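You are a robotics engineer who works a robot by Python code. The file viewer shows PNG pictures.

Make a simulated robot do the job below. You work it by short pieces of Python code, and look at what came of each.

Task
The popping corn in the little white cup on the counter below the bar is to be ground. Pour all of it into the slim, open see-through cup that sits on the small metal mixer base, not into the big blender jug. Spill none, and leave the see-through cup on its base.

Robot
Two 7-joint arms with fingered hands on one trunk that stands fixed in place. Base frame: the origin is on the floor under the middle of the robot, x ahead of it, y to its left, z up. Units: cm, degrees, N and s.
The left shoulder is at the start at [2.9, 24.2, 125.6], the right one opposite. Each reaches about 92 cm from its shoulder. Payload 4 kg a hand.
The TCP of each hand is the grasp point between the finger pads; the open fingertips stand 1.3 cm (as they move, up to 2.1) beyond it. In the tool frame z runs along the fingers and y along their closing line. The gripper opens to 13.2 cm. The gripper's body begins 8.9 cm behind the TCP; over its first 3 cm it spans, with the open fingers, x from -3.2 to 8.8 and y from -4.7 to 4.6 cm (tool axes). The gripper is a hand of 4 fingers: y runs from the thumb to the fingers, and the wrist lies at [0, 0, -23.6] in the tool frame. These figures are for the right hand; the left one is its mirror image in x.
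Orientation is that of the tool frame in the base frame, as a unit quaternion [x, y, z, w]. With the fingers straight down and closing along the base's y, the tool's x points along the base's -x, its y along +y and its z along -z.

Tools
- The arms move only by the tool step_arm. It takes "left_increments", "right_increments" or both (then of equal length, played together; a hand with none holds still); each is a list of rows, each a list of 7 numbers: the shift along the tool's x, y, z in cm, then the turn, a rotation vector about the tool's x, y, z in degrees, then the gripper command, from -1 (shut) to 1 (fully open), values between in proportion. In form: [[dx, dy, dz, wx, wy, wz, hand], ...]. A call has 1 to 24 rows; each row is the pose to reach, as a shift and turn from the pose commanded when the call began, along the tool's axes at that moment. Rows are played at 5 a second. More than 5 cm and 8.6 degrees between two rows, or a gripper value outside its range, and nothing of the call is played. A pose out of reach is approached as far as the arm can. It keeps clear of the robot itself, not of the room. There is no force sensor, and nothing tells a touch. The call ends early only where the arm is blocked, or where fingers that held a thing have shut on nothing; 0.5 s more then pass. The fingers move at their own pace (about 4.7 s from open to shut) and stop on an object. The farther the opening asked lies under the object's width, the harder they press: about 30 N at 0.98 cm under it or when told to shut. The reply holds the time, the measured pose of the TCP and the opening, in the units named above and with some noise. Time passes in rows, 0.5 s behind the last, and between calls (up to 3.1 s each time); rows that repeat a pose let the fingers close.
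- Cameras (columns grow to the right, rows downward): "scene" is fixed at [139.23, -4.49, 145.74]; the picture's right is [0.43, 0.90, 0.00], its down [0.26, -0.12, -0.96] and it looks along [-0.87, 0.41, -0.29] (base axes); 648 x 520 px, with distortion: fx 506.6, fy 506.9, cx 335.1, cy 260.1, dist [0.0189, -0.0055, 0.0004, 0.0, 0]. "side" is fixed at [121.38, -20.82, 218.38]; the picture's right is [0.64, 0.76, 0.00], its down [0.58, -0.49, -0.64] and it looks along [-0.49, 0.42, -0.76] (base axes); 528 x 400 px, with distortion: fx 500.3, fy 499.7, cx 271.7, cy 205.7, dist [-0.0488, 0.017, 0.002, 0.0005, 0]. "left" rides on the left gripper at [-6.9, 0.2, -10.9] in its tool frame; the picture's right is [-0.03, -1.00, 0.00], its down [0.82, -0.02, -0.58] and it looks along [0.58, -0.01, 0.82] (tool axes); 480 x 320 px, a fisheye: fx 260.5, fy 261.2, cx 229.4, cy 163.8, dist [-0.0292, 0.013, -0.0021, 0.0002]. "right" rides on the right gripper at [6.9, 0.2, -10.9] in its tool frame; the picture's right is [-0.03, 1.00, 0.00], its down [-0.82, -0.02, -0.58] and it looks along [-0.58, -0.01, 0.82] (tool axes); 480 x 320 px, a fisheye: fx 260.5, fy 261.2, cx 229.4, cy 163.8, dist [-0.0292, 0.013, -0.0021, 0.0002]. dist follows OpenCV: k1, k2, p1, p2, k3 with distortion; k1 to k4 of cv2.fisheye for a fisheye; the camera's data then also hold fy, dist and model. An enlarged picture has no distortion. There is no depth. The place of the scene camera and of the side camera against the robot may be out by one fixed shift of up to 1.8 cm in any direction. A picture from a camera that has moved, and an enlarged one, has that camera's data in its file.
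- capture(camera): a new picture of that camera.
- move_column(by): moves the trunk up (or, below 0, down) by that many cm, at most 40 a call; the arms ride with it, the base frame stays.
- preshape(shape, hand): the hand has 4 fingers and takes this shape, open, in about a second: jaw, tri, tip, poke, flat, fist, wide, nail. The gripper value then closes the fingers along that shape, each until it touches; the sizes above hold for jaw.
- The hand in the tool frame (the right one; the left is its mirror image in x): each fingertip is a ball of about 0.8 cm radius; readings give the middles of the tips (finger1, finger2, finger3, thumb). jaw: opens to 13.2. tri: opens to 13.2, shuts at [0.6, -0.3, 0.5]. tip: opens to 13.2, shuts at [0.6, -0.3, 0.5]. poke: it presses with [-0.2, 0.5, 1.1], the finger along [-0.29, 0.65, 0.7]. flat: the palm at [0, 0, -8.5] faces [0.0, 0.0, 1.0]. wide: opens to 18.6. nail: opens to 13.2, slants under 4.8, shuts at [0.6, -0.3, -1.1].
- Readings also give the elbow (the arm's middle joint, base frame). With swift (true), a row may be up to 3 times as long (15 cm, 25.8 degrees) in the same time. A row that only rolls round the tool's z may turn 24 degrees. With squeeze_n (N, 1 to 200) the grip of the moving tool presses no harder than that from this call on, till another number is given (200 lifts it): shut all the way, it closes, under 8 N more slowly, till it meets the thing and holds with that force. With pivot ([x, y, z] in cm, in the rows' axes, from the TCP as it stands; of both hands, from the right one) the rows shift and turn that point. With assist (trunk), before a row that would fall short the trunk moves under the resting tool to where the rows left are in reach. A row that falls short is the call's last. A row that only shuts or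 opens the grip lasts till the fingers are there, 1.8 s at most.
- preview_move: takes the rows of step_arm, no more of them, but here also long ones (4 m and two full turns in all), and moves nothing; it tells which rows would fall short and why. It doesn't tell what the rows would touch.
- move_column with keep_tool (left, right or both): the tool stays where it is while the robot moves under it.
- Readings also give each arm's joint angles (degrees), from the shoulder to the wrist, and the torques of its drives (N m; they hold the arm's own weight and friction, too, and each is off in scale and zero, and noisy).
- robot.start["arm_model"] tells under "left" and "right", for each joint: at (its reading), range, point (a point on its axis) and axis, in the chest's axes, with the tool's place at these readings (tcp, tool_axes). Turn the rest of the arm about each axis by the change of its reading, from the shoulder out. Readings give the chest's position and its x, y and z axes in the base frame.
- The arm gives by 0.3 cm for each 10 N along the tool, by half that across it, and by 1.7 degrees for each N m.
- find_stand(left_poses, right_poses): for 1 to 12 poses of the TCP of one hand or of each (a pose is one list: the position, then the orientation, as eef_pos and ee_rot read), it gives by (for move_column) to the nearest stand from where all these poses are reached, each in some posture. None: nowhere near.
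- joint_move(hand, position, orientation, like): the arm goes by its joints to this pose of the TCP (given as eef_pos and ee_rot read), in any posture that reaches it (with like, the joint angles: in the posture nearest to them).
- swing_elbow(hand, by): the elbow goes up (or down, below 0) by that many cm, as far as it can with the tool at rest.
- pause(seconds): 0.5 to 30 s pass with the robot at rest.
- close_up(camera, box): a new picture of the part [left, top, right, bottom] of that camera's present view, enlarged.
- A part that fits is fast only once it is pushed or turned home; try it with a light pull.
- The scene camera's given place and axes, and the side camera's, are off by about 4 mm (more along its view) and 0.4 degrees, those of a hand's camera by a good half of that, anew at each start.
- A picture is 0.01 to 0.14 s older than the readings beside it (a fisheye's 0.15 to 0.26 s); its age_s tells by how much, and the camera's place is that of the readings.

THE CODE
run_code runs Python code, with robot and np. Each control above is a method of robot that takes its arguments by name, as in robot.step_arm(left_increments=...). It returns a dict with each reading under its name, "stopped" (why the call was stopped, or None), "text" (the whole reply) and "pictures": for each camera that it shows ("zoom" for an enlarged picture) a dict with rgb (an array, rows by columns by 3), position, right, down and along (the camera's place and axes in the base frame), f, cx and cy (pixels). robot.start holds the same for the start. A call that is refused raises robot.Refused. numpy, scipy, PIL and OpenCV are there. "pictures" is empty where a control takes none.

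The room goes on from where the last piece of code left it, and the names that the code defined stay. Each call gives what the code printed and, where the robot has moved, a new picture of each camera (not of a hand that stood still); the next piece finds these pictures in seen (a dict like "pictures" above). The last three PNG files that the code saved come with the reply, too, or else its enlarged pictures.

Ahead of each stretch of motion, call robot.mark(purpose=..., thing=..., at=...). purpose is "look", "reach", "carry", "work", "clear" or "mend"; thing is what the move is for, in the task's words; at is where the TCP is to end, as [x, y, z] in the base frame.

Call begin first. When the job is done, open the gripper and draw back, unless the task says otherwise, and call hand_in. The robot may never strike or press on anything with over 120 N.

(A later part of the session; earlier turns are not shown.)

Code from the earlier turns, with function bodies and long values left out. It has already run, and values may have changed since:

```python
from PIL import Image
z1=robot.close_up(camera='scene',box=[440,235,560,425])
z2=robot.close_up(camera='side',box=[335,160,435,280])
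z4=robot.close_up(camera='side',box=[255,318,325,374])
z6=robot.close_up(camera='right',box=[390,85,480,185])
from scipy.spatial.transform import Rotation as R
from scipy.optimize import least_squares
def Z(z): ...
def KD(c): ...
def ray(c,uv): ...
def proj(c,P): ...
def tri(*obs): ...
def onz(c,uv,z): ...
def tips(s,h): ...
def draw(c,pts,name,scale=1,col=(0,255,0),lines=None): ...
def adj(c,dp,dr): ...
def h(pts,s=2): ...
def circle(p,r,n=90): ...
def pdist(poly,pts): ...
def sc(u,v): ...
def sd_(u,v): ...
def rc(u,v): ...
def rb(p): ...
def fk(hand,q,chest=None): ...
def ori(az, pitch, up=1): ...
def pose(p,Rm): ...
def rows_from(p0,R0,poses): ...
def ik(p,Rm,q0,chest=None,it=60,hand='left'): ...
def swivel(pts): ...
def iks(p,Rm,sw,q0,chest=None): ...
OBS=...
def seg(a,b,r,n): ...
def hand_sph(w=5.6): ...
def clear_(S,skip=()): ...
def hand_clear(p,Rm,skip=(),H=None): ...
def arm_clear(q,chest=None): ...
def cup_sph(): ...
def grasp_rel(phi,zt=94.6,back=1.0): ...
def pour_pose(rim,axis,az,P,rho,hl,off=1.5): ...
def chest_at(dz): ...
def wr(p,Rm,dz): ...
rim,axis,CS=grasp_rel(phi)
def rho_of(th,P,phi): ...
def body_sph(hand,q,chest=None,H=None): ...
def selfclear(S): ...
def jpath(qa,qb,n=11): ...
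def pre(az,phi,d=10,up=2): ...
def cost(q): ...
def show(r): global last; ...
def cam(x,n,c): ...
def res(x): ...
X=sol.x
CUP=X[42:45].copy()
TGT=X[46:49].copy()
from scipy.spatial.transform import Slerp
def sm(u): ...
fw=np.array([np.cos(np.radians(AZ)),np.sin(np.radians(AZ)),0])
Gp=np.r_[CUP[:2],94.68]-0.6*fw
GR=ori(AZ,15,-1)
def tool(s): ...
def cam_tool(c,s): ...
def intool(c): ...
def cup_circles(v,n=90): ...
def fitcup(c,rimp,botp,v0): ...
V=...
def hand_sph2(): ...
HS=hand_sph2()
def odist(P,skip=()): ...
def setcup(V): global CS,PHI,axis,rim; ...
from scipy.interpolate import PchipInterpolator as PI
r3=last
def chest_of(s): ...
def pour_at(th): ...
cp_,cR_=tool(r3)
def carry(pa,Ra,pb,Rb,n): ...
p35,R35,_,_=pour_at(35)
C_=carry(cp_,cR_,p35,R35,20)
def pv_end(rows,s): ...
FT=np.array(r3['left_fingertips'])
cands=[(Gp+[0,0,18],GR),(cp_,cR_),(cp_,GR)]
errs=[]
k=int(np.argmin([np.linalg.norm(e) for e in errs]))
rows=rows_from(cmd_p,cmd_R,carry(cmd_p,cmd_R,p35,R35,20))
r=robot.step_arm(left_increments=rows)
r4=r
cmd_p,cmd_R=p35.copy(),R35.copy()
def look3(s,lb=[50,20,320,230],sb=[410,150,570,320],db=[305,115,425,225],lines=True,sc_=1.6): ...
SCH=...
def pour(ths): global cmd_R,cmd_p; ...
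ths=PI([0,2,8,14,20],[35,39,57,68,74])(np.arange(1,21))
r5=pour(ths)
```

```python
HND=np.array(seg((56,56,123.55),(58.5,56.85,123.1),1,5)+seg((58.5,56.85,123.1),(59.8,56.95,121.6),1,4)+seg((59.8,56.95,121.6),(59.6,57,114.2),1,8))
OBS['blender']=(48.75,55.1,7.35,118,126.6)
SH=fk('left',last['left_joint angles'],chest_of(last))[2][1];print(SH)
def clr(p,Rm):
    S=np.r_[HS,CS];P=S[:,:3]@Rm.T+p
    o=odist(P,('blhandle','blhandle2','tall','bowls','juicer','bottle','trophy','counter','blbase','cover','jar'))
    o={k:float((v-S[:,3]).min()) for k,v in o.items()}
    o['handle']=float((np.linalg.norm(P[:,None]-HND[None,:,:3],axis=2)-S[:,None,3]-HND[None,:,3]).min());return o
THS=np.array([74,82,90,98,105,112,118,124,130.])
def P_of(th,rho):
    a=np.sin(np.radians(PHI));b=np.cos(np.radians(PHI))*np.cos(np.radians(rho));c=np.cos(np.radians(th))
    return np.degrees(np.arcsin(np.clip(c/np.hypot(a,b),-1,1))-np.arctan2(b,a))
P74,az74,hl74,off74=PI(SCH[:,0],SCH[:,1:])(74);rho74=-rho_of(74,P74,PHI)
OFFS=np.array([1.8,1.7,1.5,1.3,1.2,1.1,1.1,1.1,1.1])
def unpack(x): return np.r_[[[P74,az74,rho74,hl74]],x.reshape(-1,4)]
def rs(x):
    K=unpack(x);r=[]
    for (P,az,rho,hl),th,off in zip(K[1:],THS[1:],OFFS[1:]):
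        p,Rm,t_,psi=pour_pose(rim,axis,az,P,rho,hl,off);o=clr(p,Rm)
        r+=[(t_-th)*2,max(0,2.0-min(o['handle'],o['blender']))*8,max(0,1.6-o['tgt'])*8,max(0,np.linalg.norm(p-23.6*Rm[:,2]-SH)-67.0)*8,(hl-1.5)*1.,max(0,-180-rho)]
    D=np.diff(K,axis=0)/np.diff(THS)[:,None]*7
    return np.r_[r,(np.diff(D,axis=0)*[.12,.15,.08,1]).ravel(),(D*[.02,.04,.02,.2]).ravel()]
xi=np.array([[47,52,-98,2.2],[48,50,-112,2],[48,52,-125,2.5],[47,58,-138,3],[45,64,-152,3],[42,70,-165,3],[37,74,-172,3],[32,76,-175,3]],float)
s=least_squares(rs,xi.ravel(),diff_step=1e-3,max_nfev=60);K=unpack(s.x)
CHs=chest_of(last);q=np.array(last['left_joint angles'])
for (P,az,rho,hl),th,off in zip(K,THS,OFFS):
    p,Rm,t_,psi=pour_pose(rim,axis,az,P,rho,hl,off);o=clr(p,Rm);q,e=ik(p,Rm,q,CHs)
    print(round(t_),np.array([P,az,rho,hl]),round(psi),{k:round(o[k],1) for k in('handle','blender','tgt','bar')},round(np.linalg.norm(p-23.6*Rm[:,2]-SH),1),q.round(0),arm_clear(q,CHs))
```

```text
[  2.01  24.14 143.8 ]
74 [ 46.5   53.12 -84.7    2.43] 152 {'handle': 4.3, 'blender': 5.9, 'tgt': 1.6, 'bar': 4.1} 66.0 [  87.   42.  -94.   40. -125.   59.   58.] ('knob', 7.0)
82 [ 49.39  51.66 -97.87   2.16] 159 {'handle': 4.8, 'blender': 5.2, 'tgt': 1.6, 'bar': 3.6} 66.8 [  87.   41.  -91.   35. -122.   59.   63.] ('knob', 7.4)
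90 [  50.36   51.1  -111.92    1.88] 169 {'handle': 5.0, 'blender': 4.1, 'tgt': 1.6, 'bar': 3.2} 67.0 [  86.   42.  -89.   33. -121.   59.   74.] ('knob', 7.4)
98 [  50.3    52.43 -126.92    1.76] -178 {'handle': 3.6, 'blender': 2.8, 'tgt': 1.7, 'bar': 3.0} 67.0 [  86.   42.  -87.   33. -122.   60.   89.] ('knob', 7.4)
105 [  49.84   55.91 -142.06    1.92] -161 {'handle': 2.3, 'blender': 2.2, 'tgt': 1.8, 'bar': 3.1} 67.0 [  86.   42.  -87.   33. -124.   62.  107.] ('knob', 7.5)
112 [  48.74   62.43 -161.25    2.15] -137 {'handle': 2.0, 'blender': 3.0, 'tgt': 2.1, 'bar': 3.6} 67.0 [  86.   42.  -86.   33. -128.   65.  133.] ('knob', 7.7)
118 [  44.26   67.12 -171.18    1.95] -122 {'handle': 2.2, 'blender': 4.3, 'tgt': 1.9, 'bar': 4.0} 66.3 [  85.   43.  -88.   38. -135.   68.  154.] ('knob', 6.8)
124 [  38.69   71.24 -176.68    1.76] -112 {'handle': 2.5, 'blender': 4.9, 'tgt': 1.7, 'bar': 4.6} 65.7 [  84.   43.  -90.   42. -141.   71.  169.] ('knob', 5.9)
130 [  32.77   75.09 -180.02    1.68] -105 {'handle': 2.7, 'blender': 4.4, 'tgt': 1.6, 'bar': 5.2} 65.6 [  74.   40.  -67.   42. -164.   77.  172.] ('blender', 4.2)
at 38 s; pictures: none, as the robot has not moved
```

```python
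def rs2(x):
    K=unpack(x);return np.r_[rs(x),np.maximum(0,np.array([-165,-163,-160])-K[-3:,2])]
s=least_squares(rs2,s.x,diff_step=1e-3,max_nfev=60);K=unpack(s.x)
KI=PI(THS,np.c_[K,OFFS])
pour_at0=pour_at
def pour_at(th):
    if th<=74: return pour_at0(th)
    P,az,rho,hl,off=KI(th);p,Rm,t_,psi=pour_pose(rim,axis,az,P,rho,hl,off);return p,Rm,rho,psi
q=np.array(last['left_joint angles']);ok=True
for th in np.arange(74,131,4):
    p,Rm,rho,psi=pour_at(th);o=clr(p,Rm);q,e=ik(p,Rm,q,CHs)
    print(th,KI(th),round(psi),{k:round(o[k],1) for k in('handle','blender','tgt','bar')},round(np.linalg.norm(p-23.6*Rm[:,2]-SH),1),q.round(0),arm_clear(q,CHs))
    ok&=min(o.values())>1.3
if ok:
    r6=pour(PI([0,2,8,24],[74,77,88,104])(np.arange(1,25)))
    k1,k2,k3=look3(r6,lb=[110,0,350,220],lines=False)
```

```text
74 [ 46.5   53.12 -84.7    2.43   1.8 ] 152 {'handle': 4.3, 'blender': 5.9, 'tgt': 1.6, 'bar': 4.1} 66.0 [  87.   42.  -94.   40. -125.   59.   58.] ('knob', 7.0)
78 [ 48.35  52.09 -91.21   2.29   1.76] 155 {'handle': 4.6, 'blender': 5.7, 'tgt': 1.6, 'bar': 3.9} 66.4 [  87.   42.  -92.   37. -123.   59.   60.] ('knob', 7.2)
82 [ 49.56  51.37 -97.94   2.16   1.7 ] 159 {'handle': 4.8, 'blender': 5.3, 'tgt': 1.6, 'bar': 3.7} 66.8 [  87.   41.  -91.   35. -121.   59.   63.] ('knob', 7.4)
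86 [  50.26   50.9  -104.91    1.99    1.61] 163 {'handle': 5.1, 'blender': 4.7, 'tgt': 1.6, 'bar': 3.4} 66.9 [  86.   41.  -89.   33. -121.   59.   67.] ('knob', 7.4)
90 [  50.58   50.67 -112.1     1.87    1.5 ] 168 {'handle': 5.0, 'blender': 4.1, 'tgt': 1.6, 'bar': 3.3} 67.0 [  86.   42.  -88.   33. -120.   59.   73.] ('knob', 7.4)
94 [  50.54   51.13 -119.44    1.81    1.39] 175 {'handle': 4.4, 'blender': 3.4, 'tgt': 1.7, 'bar': 3.1} 67.0 [  86.   42.  -88.   33. -121.   59.   80.] ('knob', 7.4)
98 [  50.44   52.15 -127.1     1.79    1.3 ] -178 {'handle': 3.6, 'blender': 2.8, 'tgt': 1.7, 'bar': 3.0} 67.0 [  86.   42.  -87.   33. -122.   60.   89.] ('knob', 7.4)
102 [  50.12   54.07 -135.3     1.88    1.24] -169 {'handle': 2.9, 'blender': 2.4, 'tgt': 1.8, 'bar': 3.1} 67.0 [  86.   42.  -87.   33. -123.   61.   99.] ('knob', 7.5)
106 [  49.55   56.99 -144.15    2.03    1.18] -159 {'handle': 2.2, 'blender': 2.2, 'tgt': 2.0, 'bar': 3.2} 67.0 [  86.   42.  -87.   33. -125.   62.  111.] ('knob', 7.6)
110 [  48.63   61.27 -154.45    2.24    1.11] -145 {'handle': 1.9, 'blender': 2.6, 'tgt': 2.2, 'bar': 3.5} 67.0 [  86.   42.  -87.   33. -128.   64.  126.] ('knob', 7.7)
114 [  46.72   65.56 -160.73    2.25    1.1 ] -135 {'handle': 2.0, 'blender': 3.3, 'tgt': 2.2, 'bar': 3.8} 66.9 [  86.   41.  -88.   33. -131.   66.  138.] ('knob', 7.6)
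118 [  42.95   69.62 -163.67    2.07    1.1 ] -128 {'handle': 2.0, 'blender': 4.1, 'tgt': 2.0, 'bar': 4.1} 66.6 [  85.   41.  -89.   36. -135.   68.  149.] ('knob', 7.0)
122 [  38.74   73.28 -163.35    1.9     1.1 ] -125 {'handle': 2.0, 'blender': 4.7, 'tgt': 1.8, 'bar': 4.3} 66.6 [  85.   40.  -92.   36. -139.   70.  155.] ('knob', 6.6)
126 [  34.06   76.53 -162.4     1.77    1.1 ] -124 {'handle': 2.1, 'blender': 5.2, 'tgt': 1.7, 'bar': 4.6} 66.7 [  84.   38.  -94.   35. -143.   72.  161.] ('blender', 5.9)
130 [  28.93   79.39 -160.03    1.67    1.1 ] -126 {'handle': 2.3, 'blender': 5.3, 'tgt': 1.6, 'bar': 4.9} 67.0 [  83.   35.  -97.   33. -147.   74.  163.] ('blender', 5.0)
('tgt', 1.6) ('tgt', 1.7)
every row is in reach [-0.01  0.01 -0.  ]
{'stopped': None, 'time': 43.2, 'left_eef_pos': [70.59, 66.65, 122.51], 'left_ee_rot': [0.931, 0.124, 0.23, -0.255], 'left_width': 4.94, 'left_shape': 'jaw', 'left_fingertips': [[-1.87, 3.24, 0.52], [1.79, 3.09, 0.49], [1.82, -3.05, 0.48], [-1.7, -3.38, 0.51]], 'left_joint angles': [86.2, 42.8, -86.2, 34.1, -124.6, 62.3, 105.0], 'left_joint torques': [18.91, 1.2, 5.94, 0.73, -0.41, -0.15, -0.06], 'left_elbow': [29.99, 45.78, 142.05], "left joints allow a turn about the tool's z of": [280.0, -70.0], 'trunk travel left (down, up)': [-66.2, 9.4], 'chest position': [0.08, -0.08, 143.66], 'chest axes': [[1.0, 0.0, -0.0031], [0.0, 1.0, -0.0002], [0.0031, 0.0002, 1.0]]}

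[70.5007992355993, 66.62808580062197, 122.54460683413163, 0.9311994175649595, 0.12280713212568276, 0.22999902330140604, -0.2547282911381158]
at 46 s; pictures: scene, left, side, a.png, b.png, c.png
```

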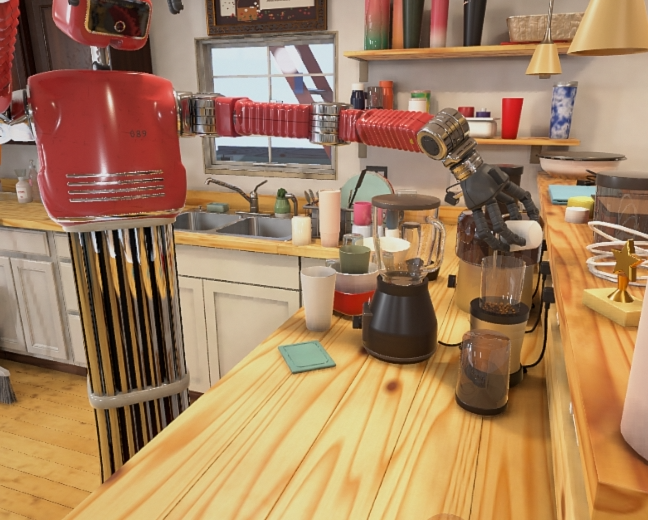

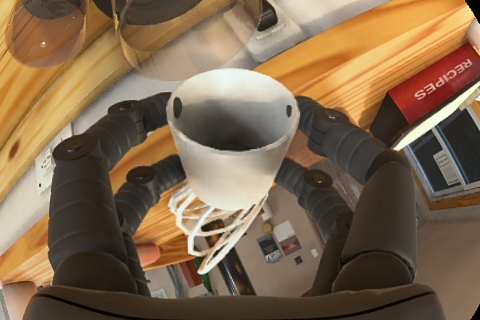

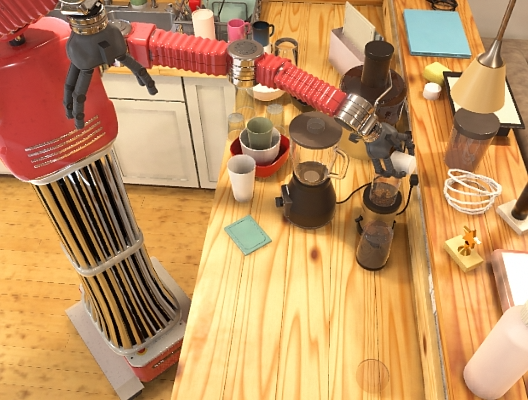

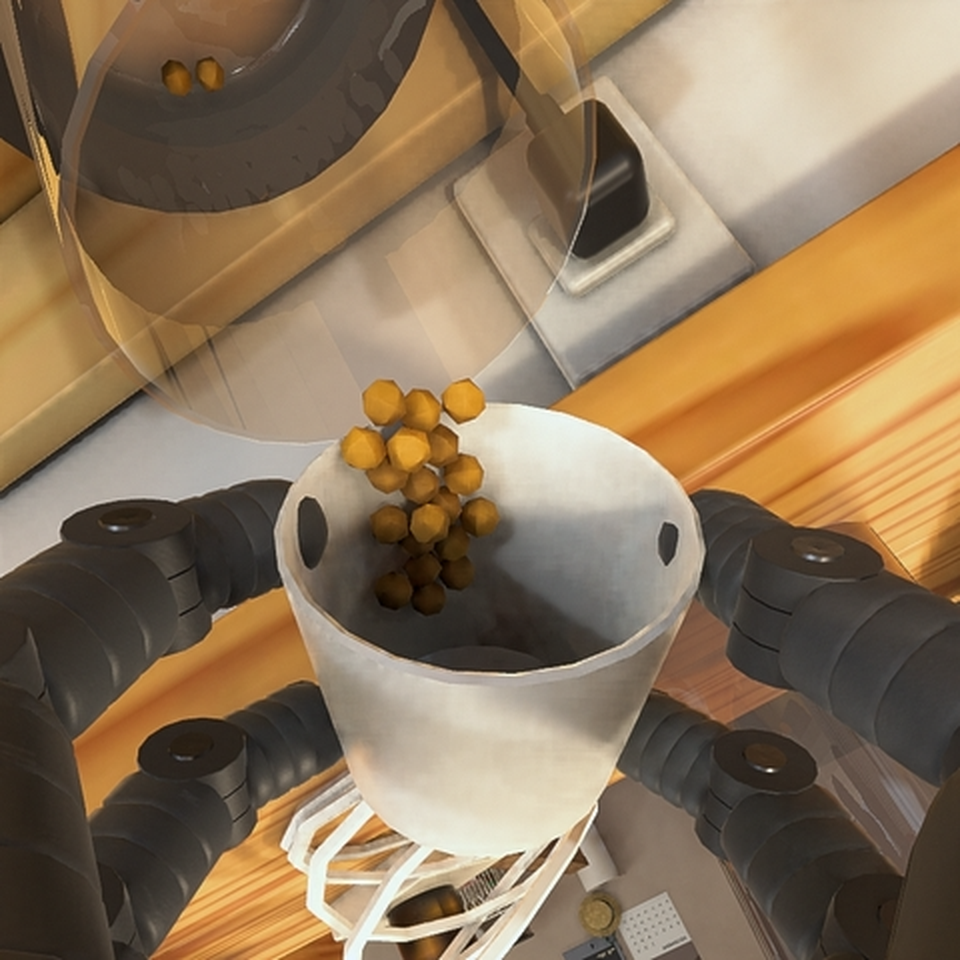

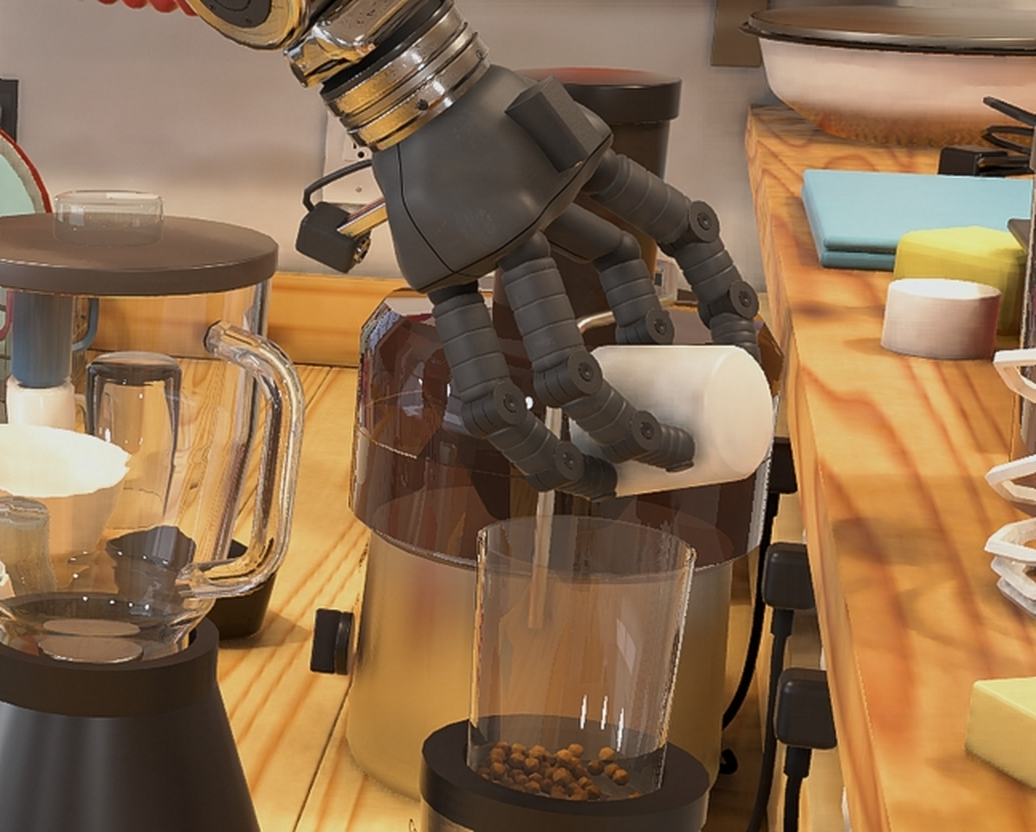

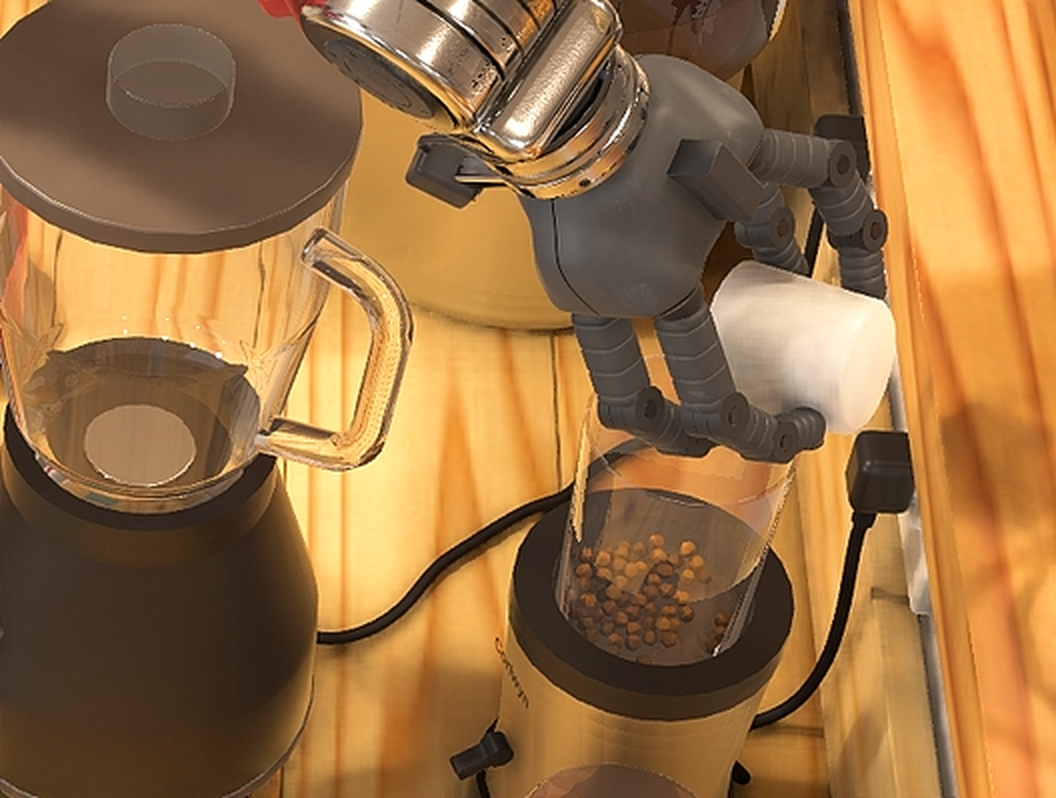

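```python
m1=Z(robot.close_up(camera='left',box=[155,45,315,205]))
Image.fromarray((255*(m1['rgb']/255.)**.6).astype(np.uint8)).resize((960,960),Image.LANCZOS).save('a.png')
m2=Z(robot.close_up(camera='scene',box=[420,270,590,430]));draw(m2,None,'b.png',1.6)
m3=Z(robot.close_up(camera='side',box=[320,160,440,280]));draw(m3,None,'c.png',2)
```

```text
at 47 s; pictures: a.png, b.png, c.png
```

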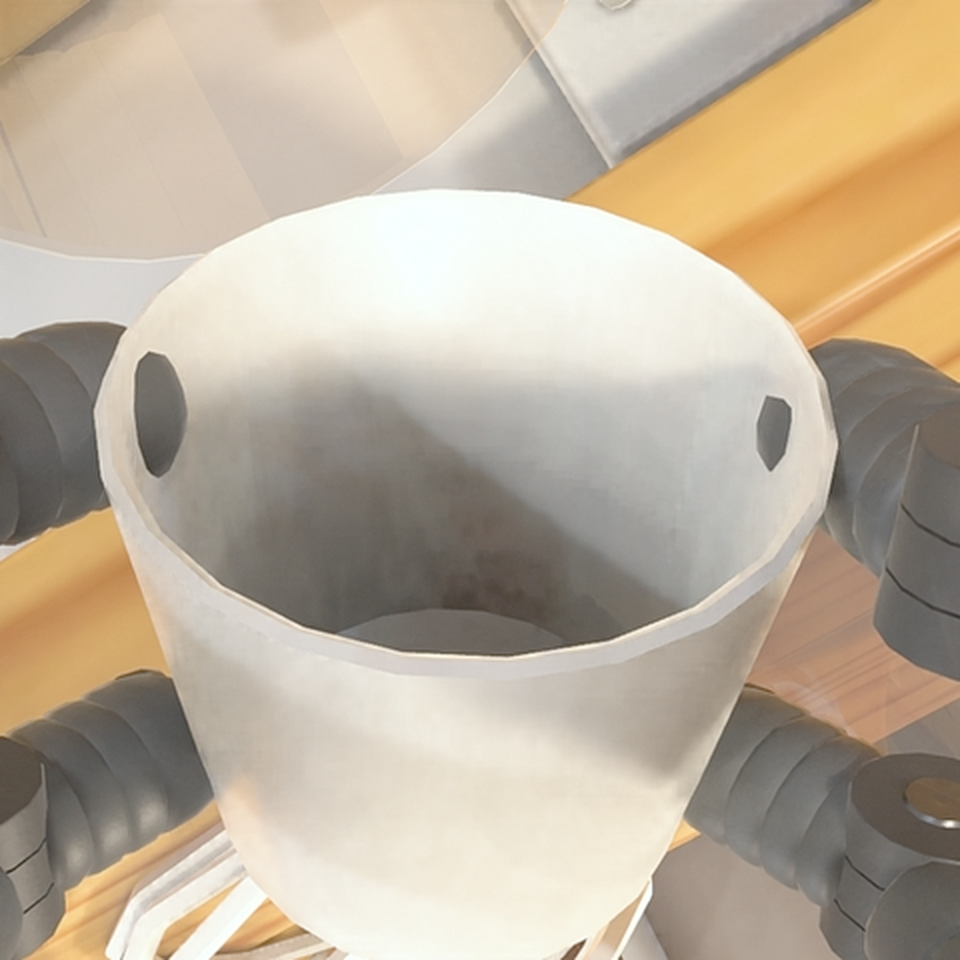

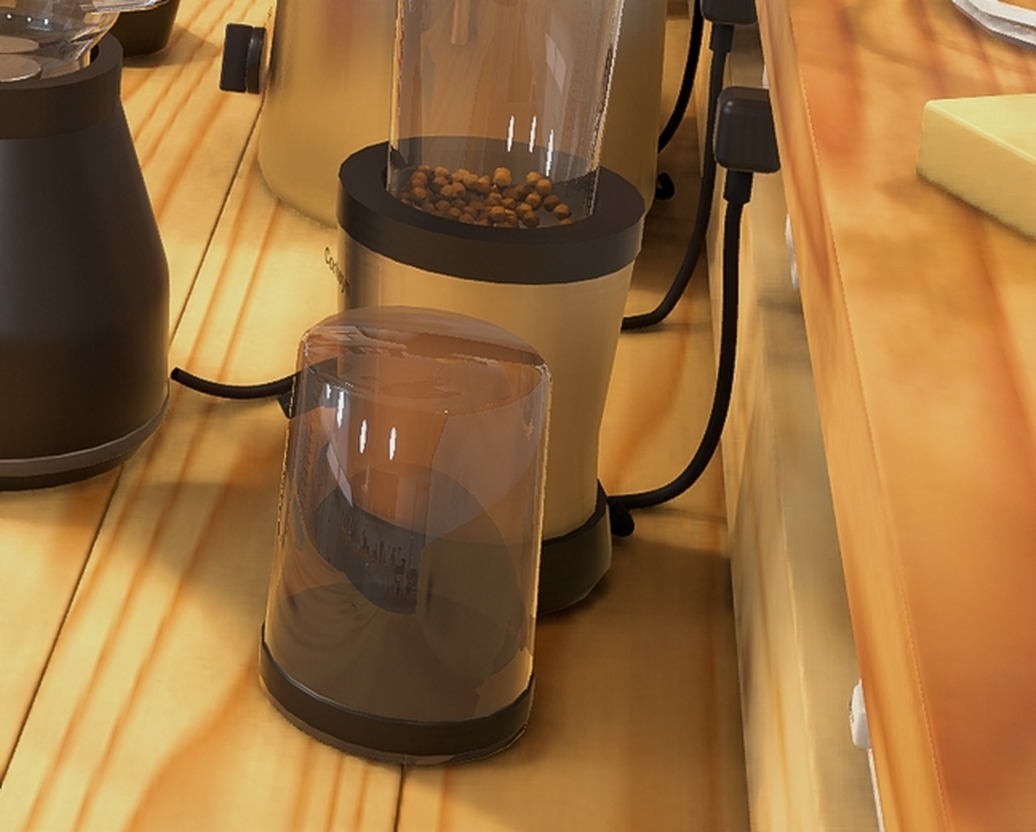

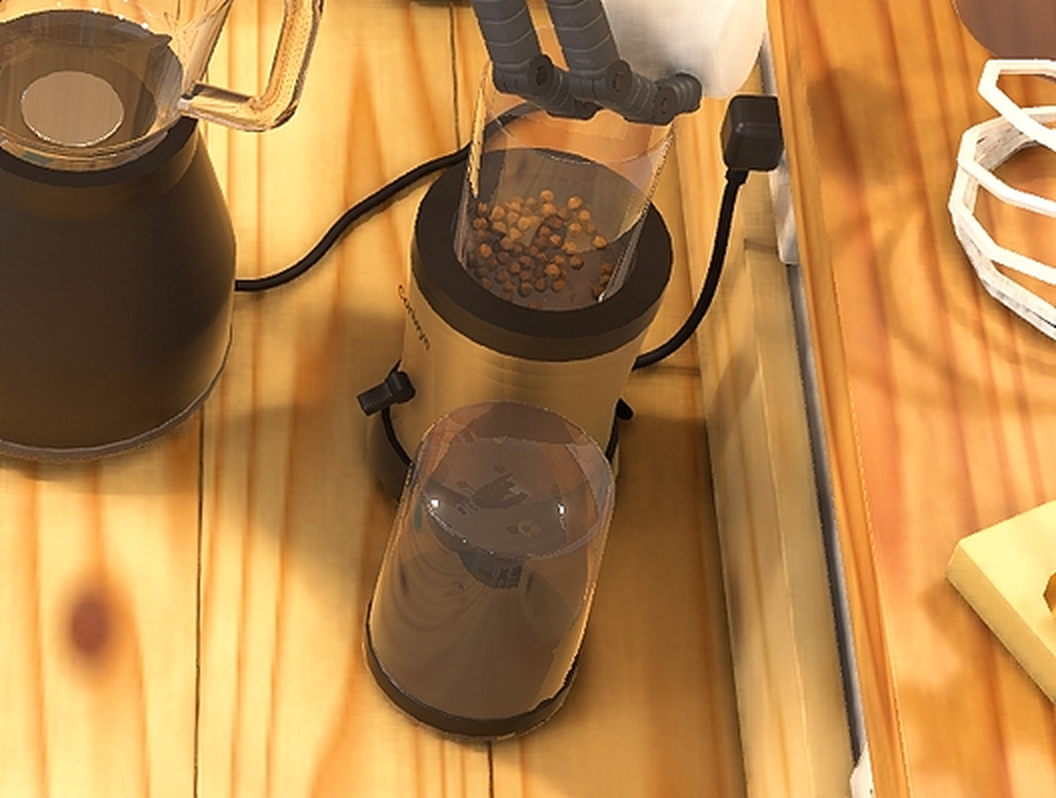

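```python
PR=ori(27,16.6,-1);Pp=CUP-PR@rim+[0,0,.05];print(Pp)
top=Pp+[0,0,19.5]
sl=Slerp([0,1],R.from_matrix([cmd_R,PR]))
n=24;w=np.r_[.35,.75,np.ones(n-5),.8,.5,.2];ur=np.cumsum(w)/w.sum()
B_=[]
for i,u in enumerate(np.linspace(0,1,n+1)[1:]):
    s_=sm(np.clip((u-.06)/.94,0,1));p=cmd_p+(top-cmd_p)*s_
    p[2]=float(PI([0,.08,.3,.55,.85,1],[cmd_p[2],cmd_p[2]+1,cmd_p[2]+3.5,cmd_p[2]+1,top[2]+1.5,top[2]])(u));p[0]+=1.5*np.sin(np.pi*s_)
    B_.append((p,sl(min(ur[i],1)).as_matrix(),-1))
q=np.array(last['left_joint angles']);ok=True
for p,Rm,g in B_:
    o=clr(p,Rm);q,e=ik(p,Rm,q,CHs);print(p,{k:round(o[k],1) for k in('handle','blender','tgt','bar','lamp')},q.round(0),round(e,3),arm_clear(q,CHs));ok&=min(o.values())>1.8
rows=rows_from(cmd_p,cmd_R,B_);T,t=pv_end(rows,last);print(t,(T-(FT@PR.T+top)).mean(0),ok,np.linalg.norm(rows[-1][3:6])/w.sum())
if ok and t.startswith('every'):
    robot.mark(purpose='carry',thing='little white cup',at=[float(v) for v in Pp])
    r=robot.step_arm(left_increments=rows);show(r);cmd_p,cmd_R=top.copy(),PR.copy()
```

```text
[80.79 17.13 94.54]
[ 70.5   66.63 123.07] {'handle': 3.0, 'blender': 2.4, 'tgt': 2.4, 'bar': 3.4, 'lamp': 18.0} [  86.   42.  -87.   34. -125.   62.  103.] 0.0 ('knob', 7.8)
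[ 70.53  66.54 123.59] {'handle': 3.6, 'blender': 2.7, 'tgt': 3.0, 'bar': 3.8, 'lamp': 18.1} [  87.   43.  -88.   36. -127.   63.  101.] 0.0 ('knob', 8.0)
[ 70.71  65.95 124.16] {'handle': 4.0, 'blender': 3.0, 'tgt': 3.6, 'bar': 4.5, 'lamp': 18.1} [  88.   44.  -91.   39. -130.   64.   98.] 0.0 ('knob', 8.1)
[ 71.04  64.86 124.78] {'handle': 4.5, 'blender': 3.5, 'tgt': 4.1, 'bar': 5.3, 'lamp': 18.0} [  88.   44.  -93.   43. -132.   65.   96.] 0.0 ('knob', 8.5)
[ 71.5   63.32 125.37] {'handle': 5.1, 'blender': 4.1, 'tgt': 4.7, 'bar': 6.2, 'lamp': 18.1} [  89.   44.  -95.   47. -135.   66.   94.] 0.0 ('knob', 9.0)
[ 72.08  61.38 125.82] {'handle': 5.8, 'blender': 4.7, 'tgt': 5.4, 'bar': 7.2, 'lamp': 18.5} [  90.   43.  -97.   50. -137.   68.   92.] 0.0 ('knob', 9.6)
[ 72.76  59.09 126.04] {'handle': 6.8, 'blender': 5.5, 'tgt': 6.4, 'bar': 8.2, 'lamp': 18.6} [  90.   42.  -99.   53. -140.   69.   90.] 0.0 ('blender', 9.8)
[ 73.5   56.51 125.98] {'handle': 8.0, 'blender': 6.4, 'tgt': 7.6, 'bar': 9.3, 'lamp': 19.3} [  90.   40. -101.   55. -142.   71.   87.] 0.0 ('blender', 10.1)
[ 74.29  53.68 125.73] {'handle': 9.4, 'blender': 7.6, 'tgt': 9.2, 'bar': 10.4, 'lamp': 20.4} [  91.   38. -104.   57. -144.   72.   85.] 0.0 ('blender', 10.6)
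[ 75.09  50.66 125.34] {'handle': 11.1, 'blender': 9.3, 'tgt': 11.2, 'bar': 11.7, 'lamp': 21.8} [  90.   35. -106.   58. -146.   73.   82.] 0.0 ('blender', 11.4)
[ 75.88  47.49 124.83] {'handle': 13.1, 'blender': 11.2, 'tgt': 13.7, 'bar': 13.1, 'lamp': 23.8} [  90.   32. -108.   58. -148.   74.   79.] 0.0 ('blender', 12.3)
[ 76.63  44.24 124.26] {'handle': 15.4, 'blender': 13.6, 'tgt': 16.4, 'bar': 14.6, 'lamp': 26.2} [  90.   29. -110.   58. -149.   75.   76.] 0.0 ('blender', 13.5)
[ 77.33  40.96 123.66] {'handle': 17.8, 'blender': 16.1, 'tgt': 19.4, 'bar': 16.3, 'lamp': 28.8} [  90.   26. -112.   58. -150.   75.   73.] 0.0 ('blender', 14.7)
[ 77.96  37.68 122.94] {'handle': 20.3, 'blender': 18.8, 'tgt': 22.4, 'bar': 18.1, 'lamp': 31.7} [  89.   22. -114.   57. -151.   75.   69.] 0.0 ('blender', 16.0)
[ 78.52  34.47 121.88] {'handle': 22.9, 'blender': 21.5, 'tgt': 25.2, 'bar': 19.9, 'lamp': 35.1} [  88.   19. -115.   56. -152.   75.   65.] 0.0 ('blender', 17.2)
[ 79.    31.38 120.61] {'handle': 25.4, 'blender': 24.1, 'tgt': 27.8, 'bar': 21.8, 'lamp': 38.0} [  87.   15. -117.   54. -153.   74.   61.] 0.0 ('blender', 18.1)
[ 79.42  28.47 119.25] {'handle': 27.8, 'blender': 26.1, 'tgt': 30.3, 'bar': 23.4, 'lamp': 40.9} [  86.   12. -119.   52. -153.   73.   56.] 0.0 ('blender', 19.0)
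[ 79.77  25.77 117.91] {'handle': 30.1, 'blender': 28.0, 'tgt': 32.7, 'bar': 24.9, 'lamp': 43.7} [  85.    9. -121.   49. -154.   71.   52.] 0.0 ('blender', 20.0)
[ 80.07  23.34 116.72] {'handle': 32.1, 'blender': 29.8, 'tgt': 34.8, 'bar': 26.3, 'lamp': 46.2} [  83.    6. -123.   47. -154.   69.   47.] 0.0 ('blender', 21.0)
[ 80.32  21.24 115.8 ] {'handle': 33.8, 'blender': 31.4, 'tgt': 36.8, 'bar': 27.7, 'lamp': 48.2} [  83.    4. -125.   46. -154.   67.   42.] 0.0 ('blender', 21.9)
[ 80.52  19.52 115.2 ] {'handle': 35.3, 'blender': 32.8, 'tgt': 38.4, 'bar': 28.7, 'lamp': 49.6} [  83.    3. -126.   46. -154.   65.   36.] 0.0 ('blender', 22.5)
[ 80.66  18.22 114.7 ] {'handle': 36.4, 'blender': 33.9, 'tgt': 39.7, 'bar': 29.5, 'lamp': 50.5} [  83.    2. -127.   45. -154.   63.   32.] 0.0 ('counter', 22.7)
[ 80.75  17.41 114.3 ] {'handle': 37.2, 'blender': 34.7, 'tgt': 40.5, 'bar': 30.1, 'lamp': 51.1} [  82.    2. -128.   45. -154.   62.   29.] 0.0 ('counter', 22.5)
[ 80.79  17.13 114.04] {'handle': 37.5, 'blender': 34.9, 'tgt': 40.8, 'bar': 30.3, 'lamp': 51.4} [  82.    1. -128.   45. -154.   61.   28.] 0.0 ('counter', 22.3)
every row is in reach [ 0.   -0.04  0.01] True 7.294923526482362
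{'stopped': None, 'time': 51.9, 'left_eef_pos': [81.0, 17.02, 113.99], 'left_ee_rot': [-0.188, 0.78, 0.139, 0.58], 'left_width': 4.94, 'left_shape': 'jaw', 'left_fingertips': [[-1.87, 3.24, 0.52], [1.79, 3.09, 0.49], [1.82, -3.05, 0.48], [-1.7, -3.38, 0.51]], 'left_joint angles': [83.3, 1.1, -129.8, 45.5, -152.3, 61.4, 28.5], 'left_joint torques': [21.51, -0.03, 5.16, -3.36, -0.63, 0.36, 0.12], 'left_elbow': [37.08, 22.52, 137.62], "left joints allow a turn about the tool's z of": [200.0, -150.0], 'trunk travel left (down, up)': [-66.2, 9.4], 'chest position': [0.26, 0.0, 143.55], 'chest axes': [[1.0, 0.0, -0.0033], [0.0, 1.0, -0.0001], [0.0033, 0.0001, 1.0]]}
at 52 s; pictures: scene, left, side
```

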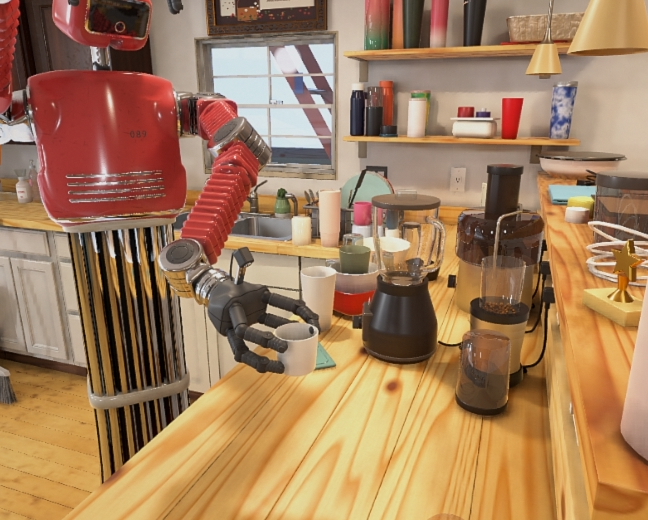

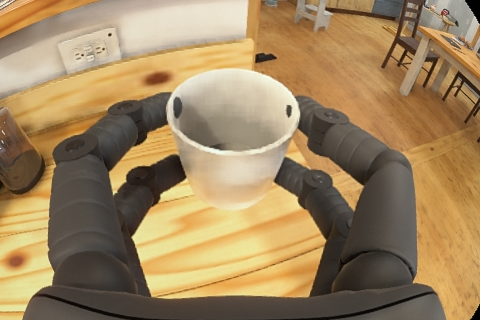

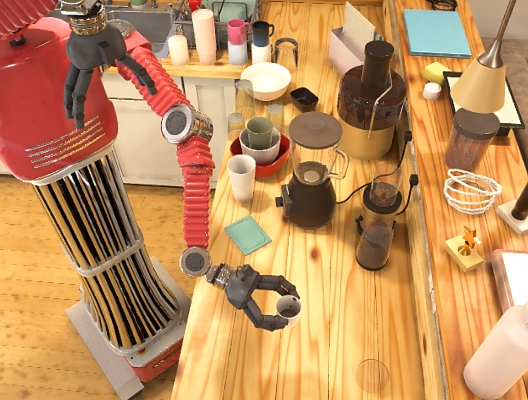

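```python
m1=Z(robot.close_up(camera='left',box=[165,65,305,175]));draw(m1,None,'a.png',2)
m2=Z(robot.close_up(camera='side',box=[255,283,325,338]));draw(m2,None,'b.png',2)
m3=Z(robot.close_up(camera='right',box=[255,130,315,190]));draw(m3,None,'c.png',2)
```

```text
at 52 s; pictures: a.png, b.png, c.png
```

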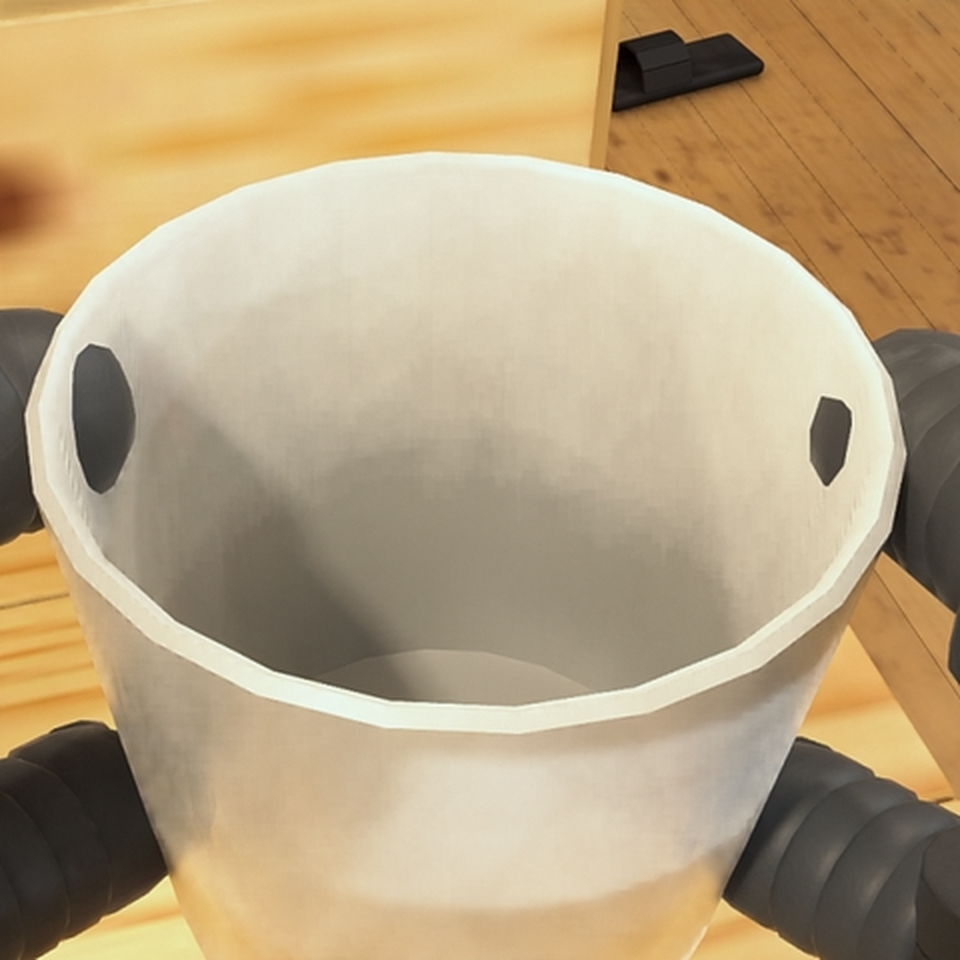

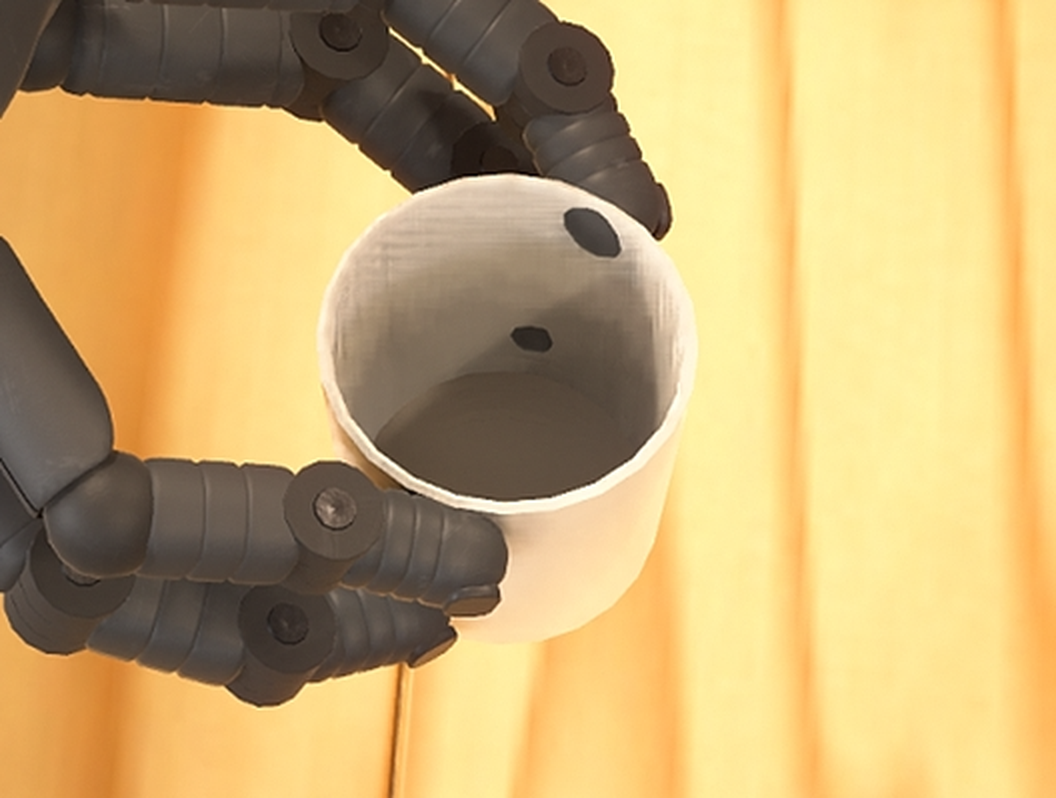

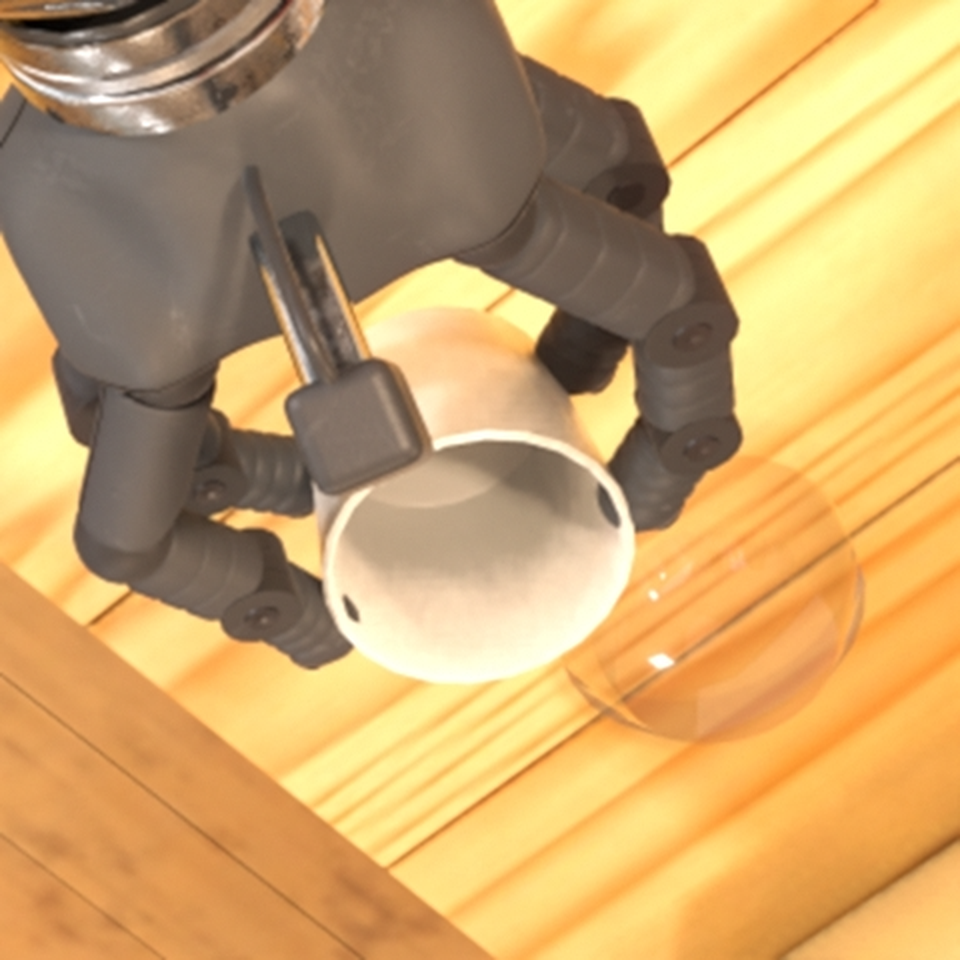

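```python
robot.mark(purpose='carry',thing='little white cup',at=[float(v) for v in Pp])
r=robot.move_column(by=-18);show(r)
cmd_p=cmd_p-[0,0,18]
D_=[(cmd_p+(Pp-cmd_p)*u,PR,-1) for u in (.35,.65,.88,1)]
rows=rows_from(cmd_p,cmd_R,D_);T,t=pv_end(rows,last);e=(T-(FT@PR.T+Pp)).mean(0);print(t,e)
if r['stopped'] is None and t.startswith('every') and np.linalg.norm(e)<.12:
    r=robot.step_arm(left_increments=rows);show(r);cmd_p=Pp.copy()
m2=Z(robot.close_up(camera='scene',box=[230,410,340,505]))
draw(cam(X,'scene',m2),None,'a.png',1.6,lines=[circle(CUP,2.99),circle([CUP[0],CUP[1],91.74],2.55)])
```

```text
{'stopped': None, 'time': 54.6, 'left_eef_pos': [80.67, 17.12, 96.11], 'left_ee_rot': [-0.188, 0.78, 0.137, 0.581], 'left_width': 4.94, 'left_shape': 'jaw', 'left_fingertips': [[-1.87, 3.24, 0.52], [1.79, 3.09, 0.49], [1.82, -3.05, 0.48], [-1.7, -3.38, 0.51]], 'left_joint angles': [82.3, 5.3, -118.7, 50.0, -161.4, 65.8, 24.7], 'left_joint torques': [20.67, -0.4, 6.02, -2.46, -0.68, 0.3, 0.11], 'left_elbow': [37.43, 24.62, 118.01], 'trunk travel left (down, up)': [-48.2, 27.4], 'chest position': [1.09, -0.1, 125.6], 'chest axes': [[0.9994, 0.0, -0.0345], [0.0, 1.0, 0.0002], [0.0345, -0.0002, 0.9994]]}

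every row is in reach [ 0.   -0.04  0.01]
{'stopped': None, 'time': 55.7, 'left_eef_pos': [80.89, 17.02, 94.6], 'left_ee_rot': [-0.188, 0.78, 0.137, 0.581], 'left_width': 4.94, 'left_shape': 'jaw', 'left_fingertips': [[-1.87, 3.24, 0.52], [1.79, 3.09, 0.49], [1.82, -3.05, 0.48], [-1.7, -3.38, 0.51]], 'left_joint angles': [81.7, 3.1, -122.7, 46.6, -159.2, 63.8, 27.0], 'left_joint torques': [20.62, -0.02, 5.74, -1.9, -0.43, 0.31, -0.02], 'left_elbow': [37.67, 23.69, 117.82], "left joints allow a turn about the tool's z of": [210.0, -140.0], 'trunk travel left (down, up)': [-48.2, 27.4], 'chest position': [1.06, 0.08, 125.51], 'chest axes': [[0.9994, 0.0, -0.0352], [0.0, 1.0, 0.0], [0.0352, 0.0, 0.9994]]}
at 56 s; pictures: scene, right, left, side, a.png
```

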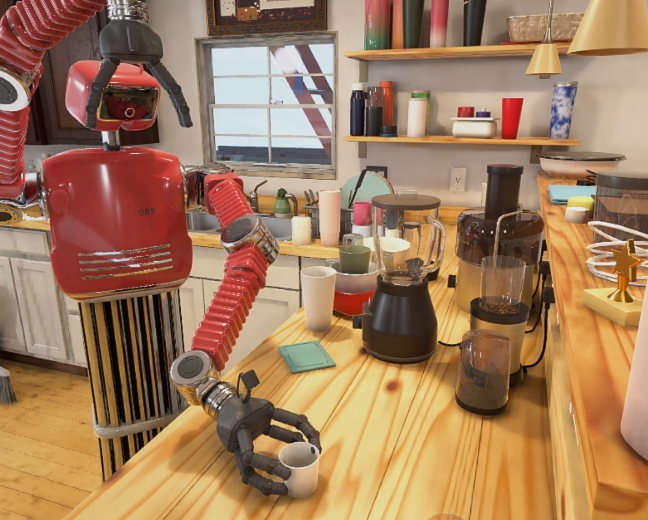

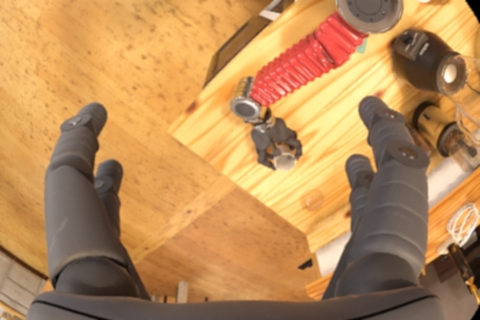

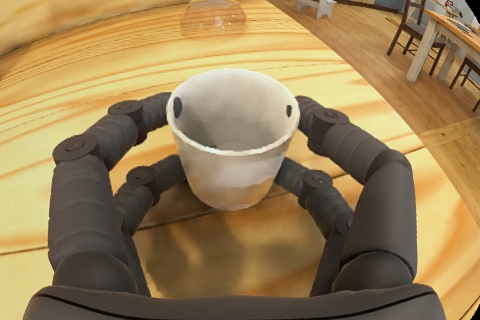

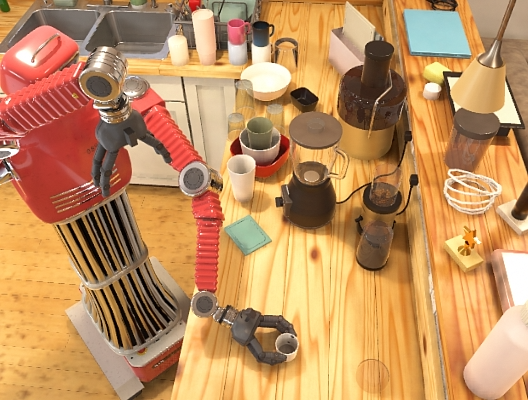

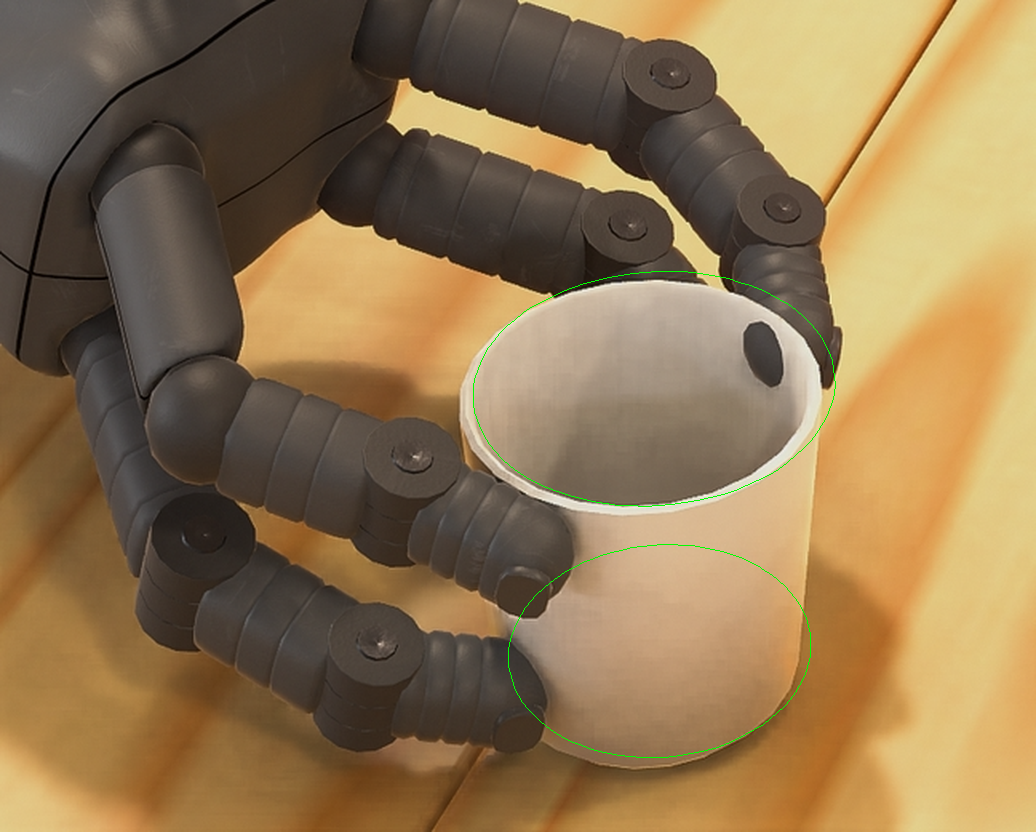

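```python
end=Pp-10*fw+[0,0,9]
O_=[(Pp,PR,0.25)]
for u in np.linspace(0,1,10)[1:]:
    s_=sm(u);O_.append((Pp+(end-Pp)*s_,ori(27,16.6+8*s_,-1),float(min(1,.25+u*.9))))
rows=rows_from(cmd_p,cmd_R,O_);T,t=pv_end(rows,last);print(t)
if t.startswith('every'):
    robot.mark(purpose='clear',thing='little white cup',at=[float(v) for v in end])
    r=robot.step_arm(left_increments=rows);show(r)
n1=Z(robot.close_up(camera='side',box=[255,318,325,374]))
n2=Z(robot.close_up(camera='side',box=[335,160,435,280]))
n3=Z(robot.close_up(camera='scene',box=[440,235,560,425]))
n4=Z(robot.close_up(camera='right',box=[390,85,480,185]))
Image.fromarray(np.vstack([np.hstack([Z(z4)['rgb'],n1['rgb']]),np.hstack([Z(z2)['rgb'],n2['rgb']])])).save('a.png')
Image.fromarray(np.hstack([Z(z1)['rgb'],n3['rgb']])).save('b.png')
Image.fromarray(np.hstack([Z(z6)['rgb'],n4['rgb']])).resize((1440,720),Image.LANCZOS).save('c.png')
```

```text
every row is in reach
{'stopped': None, 'time': 59.4, 'left_eef_pos': [71.75, 12.63, 103.62], 'left_ee_rot': [-0.195, 0.819, 0.125, 0.526], 'left_width': 13.13, 'left_shape': 'jaw', 'left_fingertips': [[-1.79, 7.39, 0.5], [1.84, 7.36, 0.67], [1.81, -7.46, 0.48], [-1.93, -7.34, 0.64]], 'left_joint angles': [96.0, 12.7, -116.0, 82.3, -148.2, 83.3, 23.7], 'left_joint torques': [19.03, -0.25, 9.23, -2.07, -0.64, 0.29, 0.04], 'left_elbow': [38.29, 29.21, 126.82], "left joints allow a turn about the tool's z of": [210.0, -160.0], 'trunk travel left (down, up)': [-48.2, 27.4], 'chest position': [1.05, 0.08, 125.51], 'chest axes': [[0.9994, 0.0, -0.0351], [0.0, 1.0, 0.0], [0.0351, 0.0, 0.9994]]}
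at 59 s; pictures: scene, left, side, a.png, b.png, c.png
```

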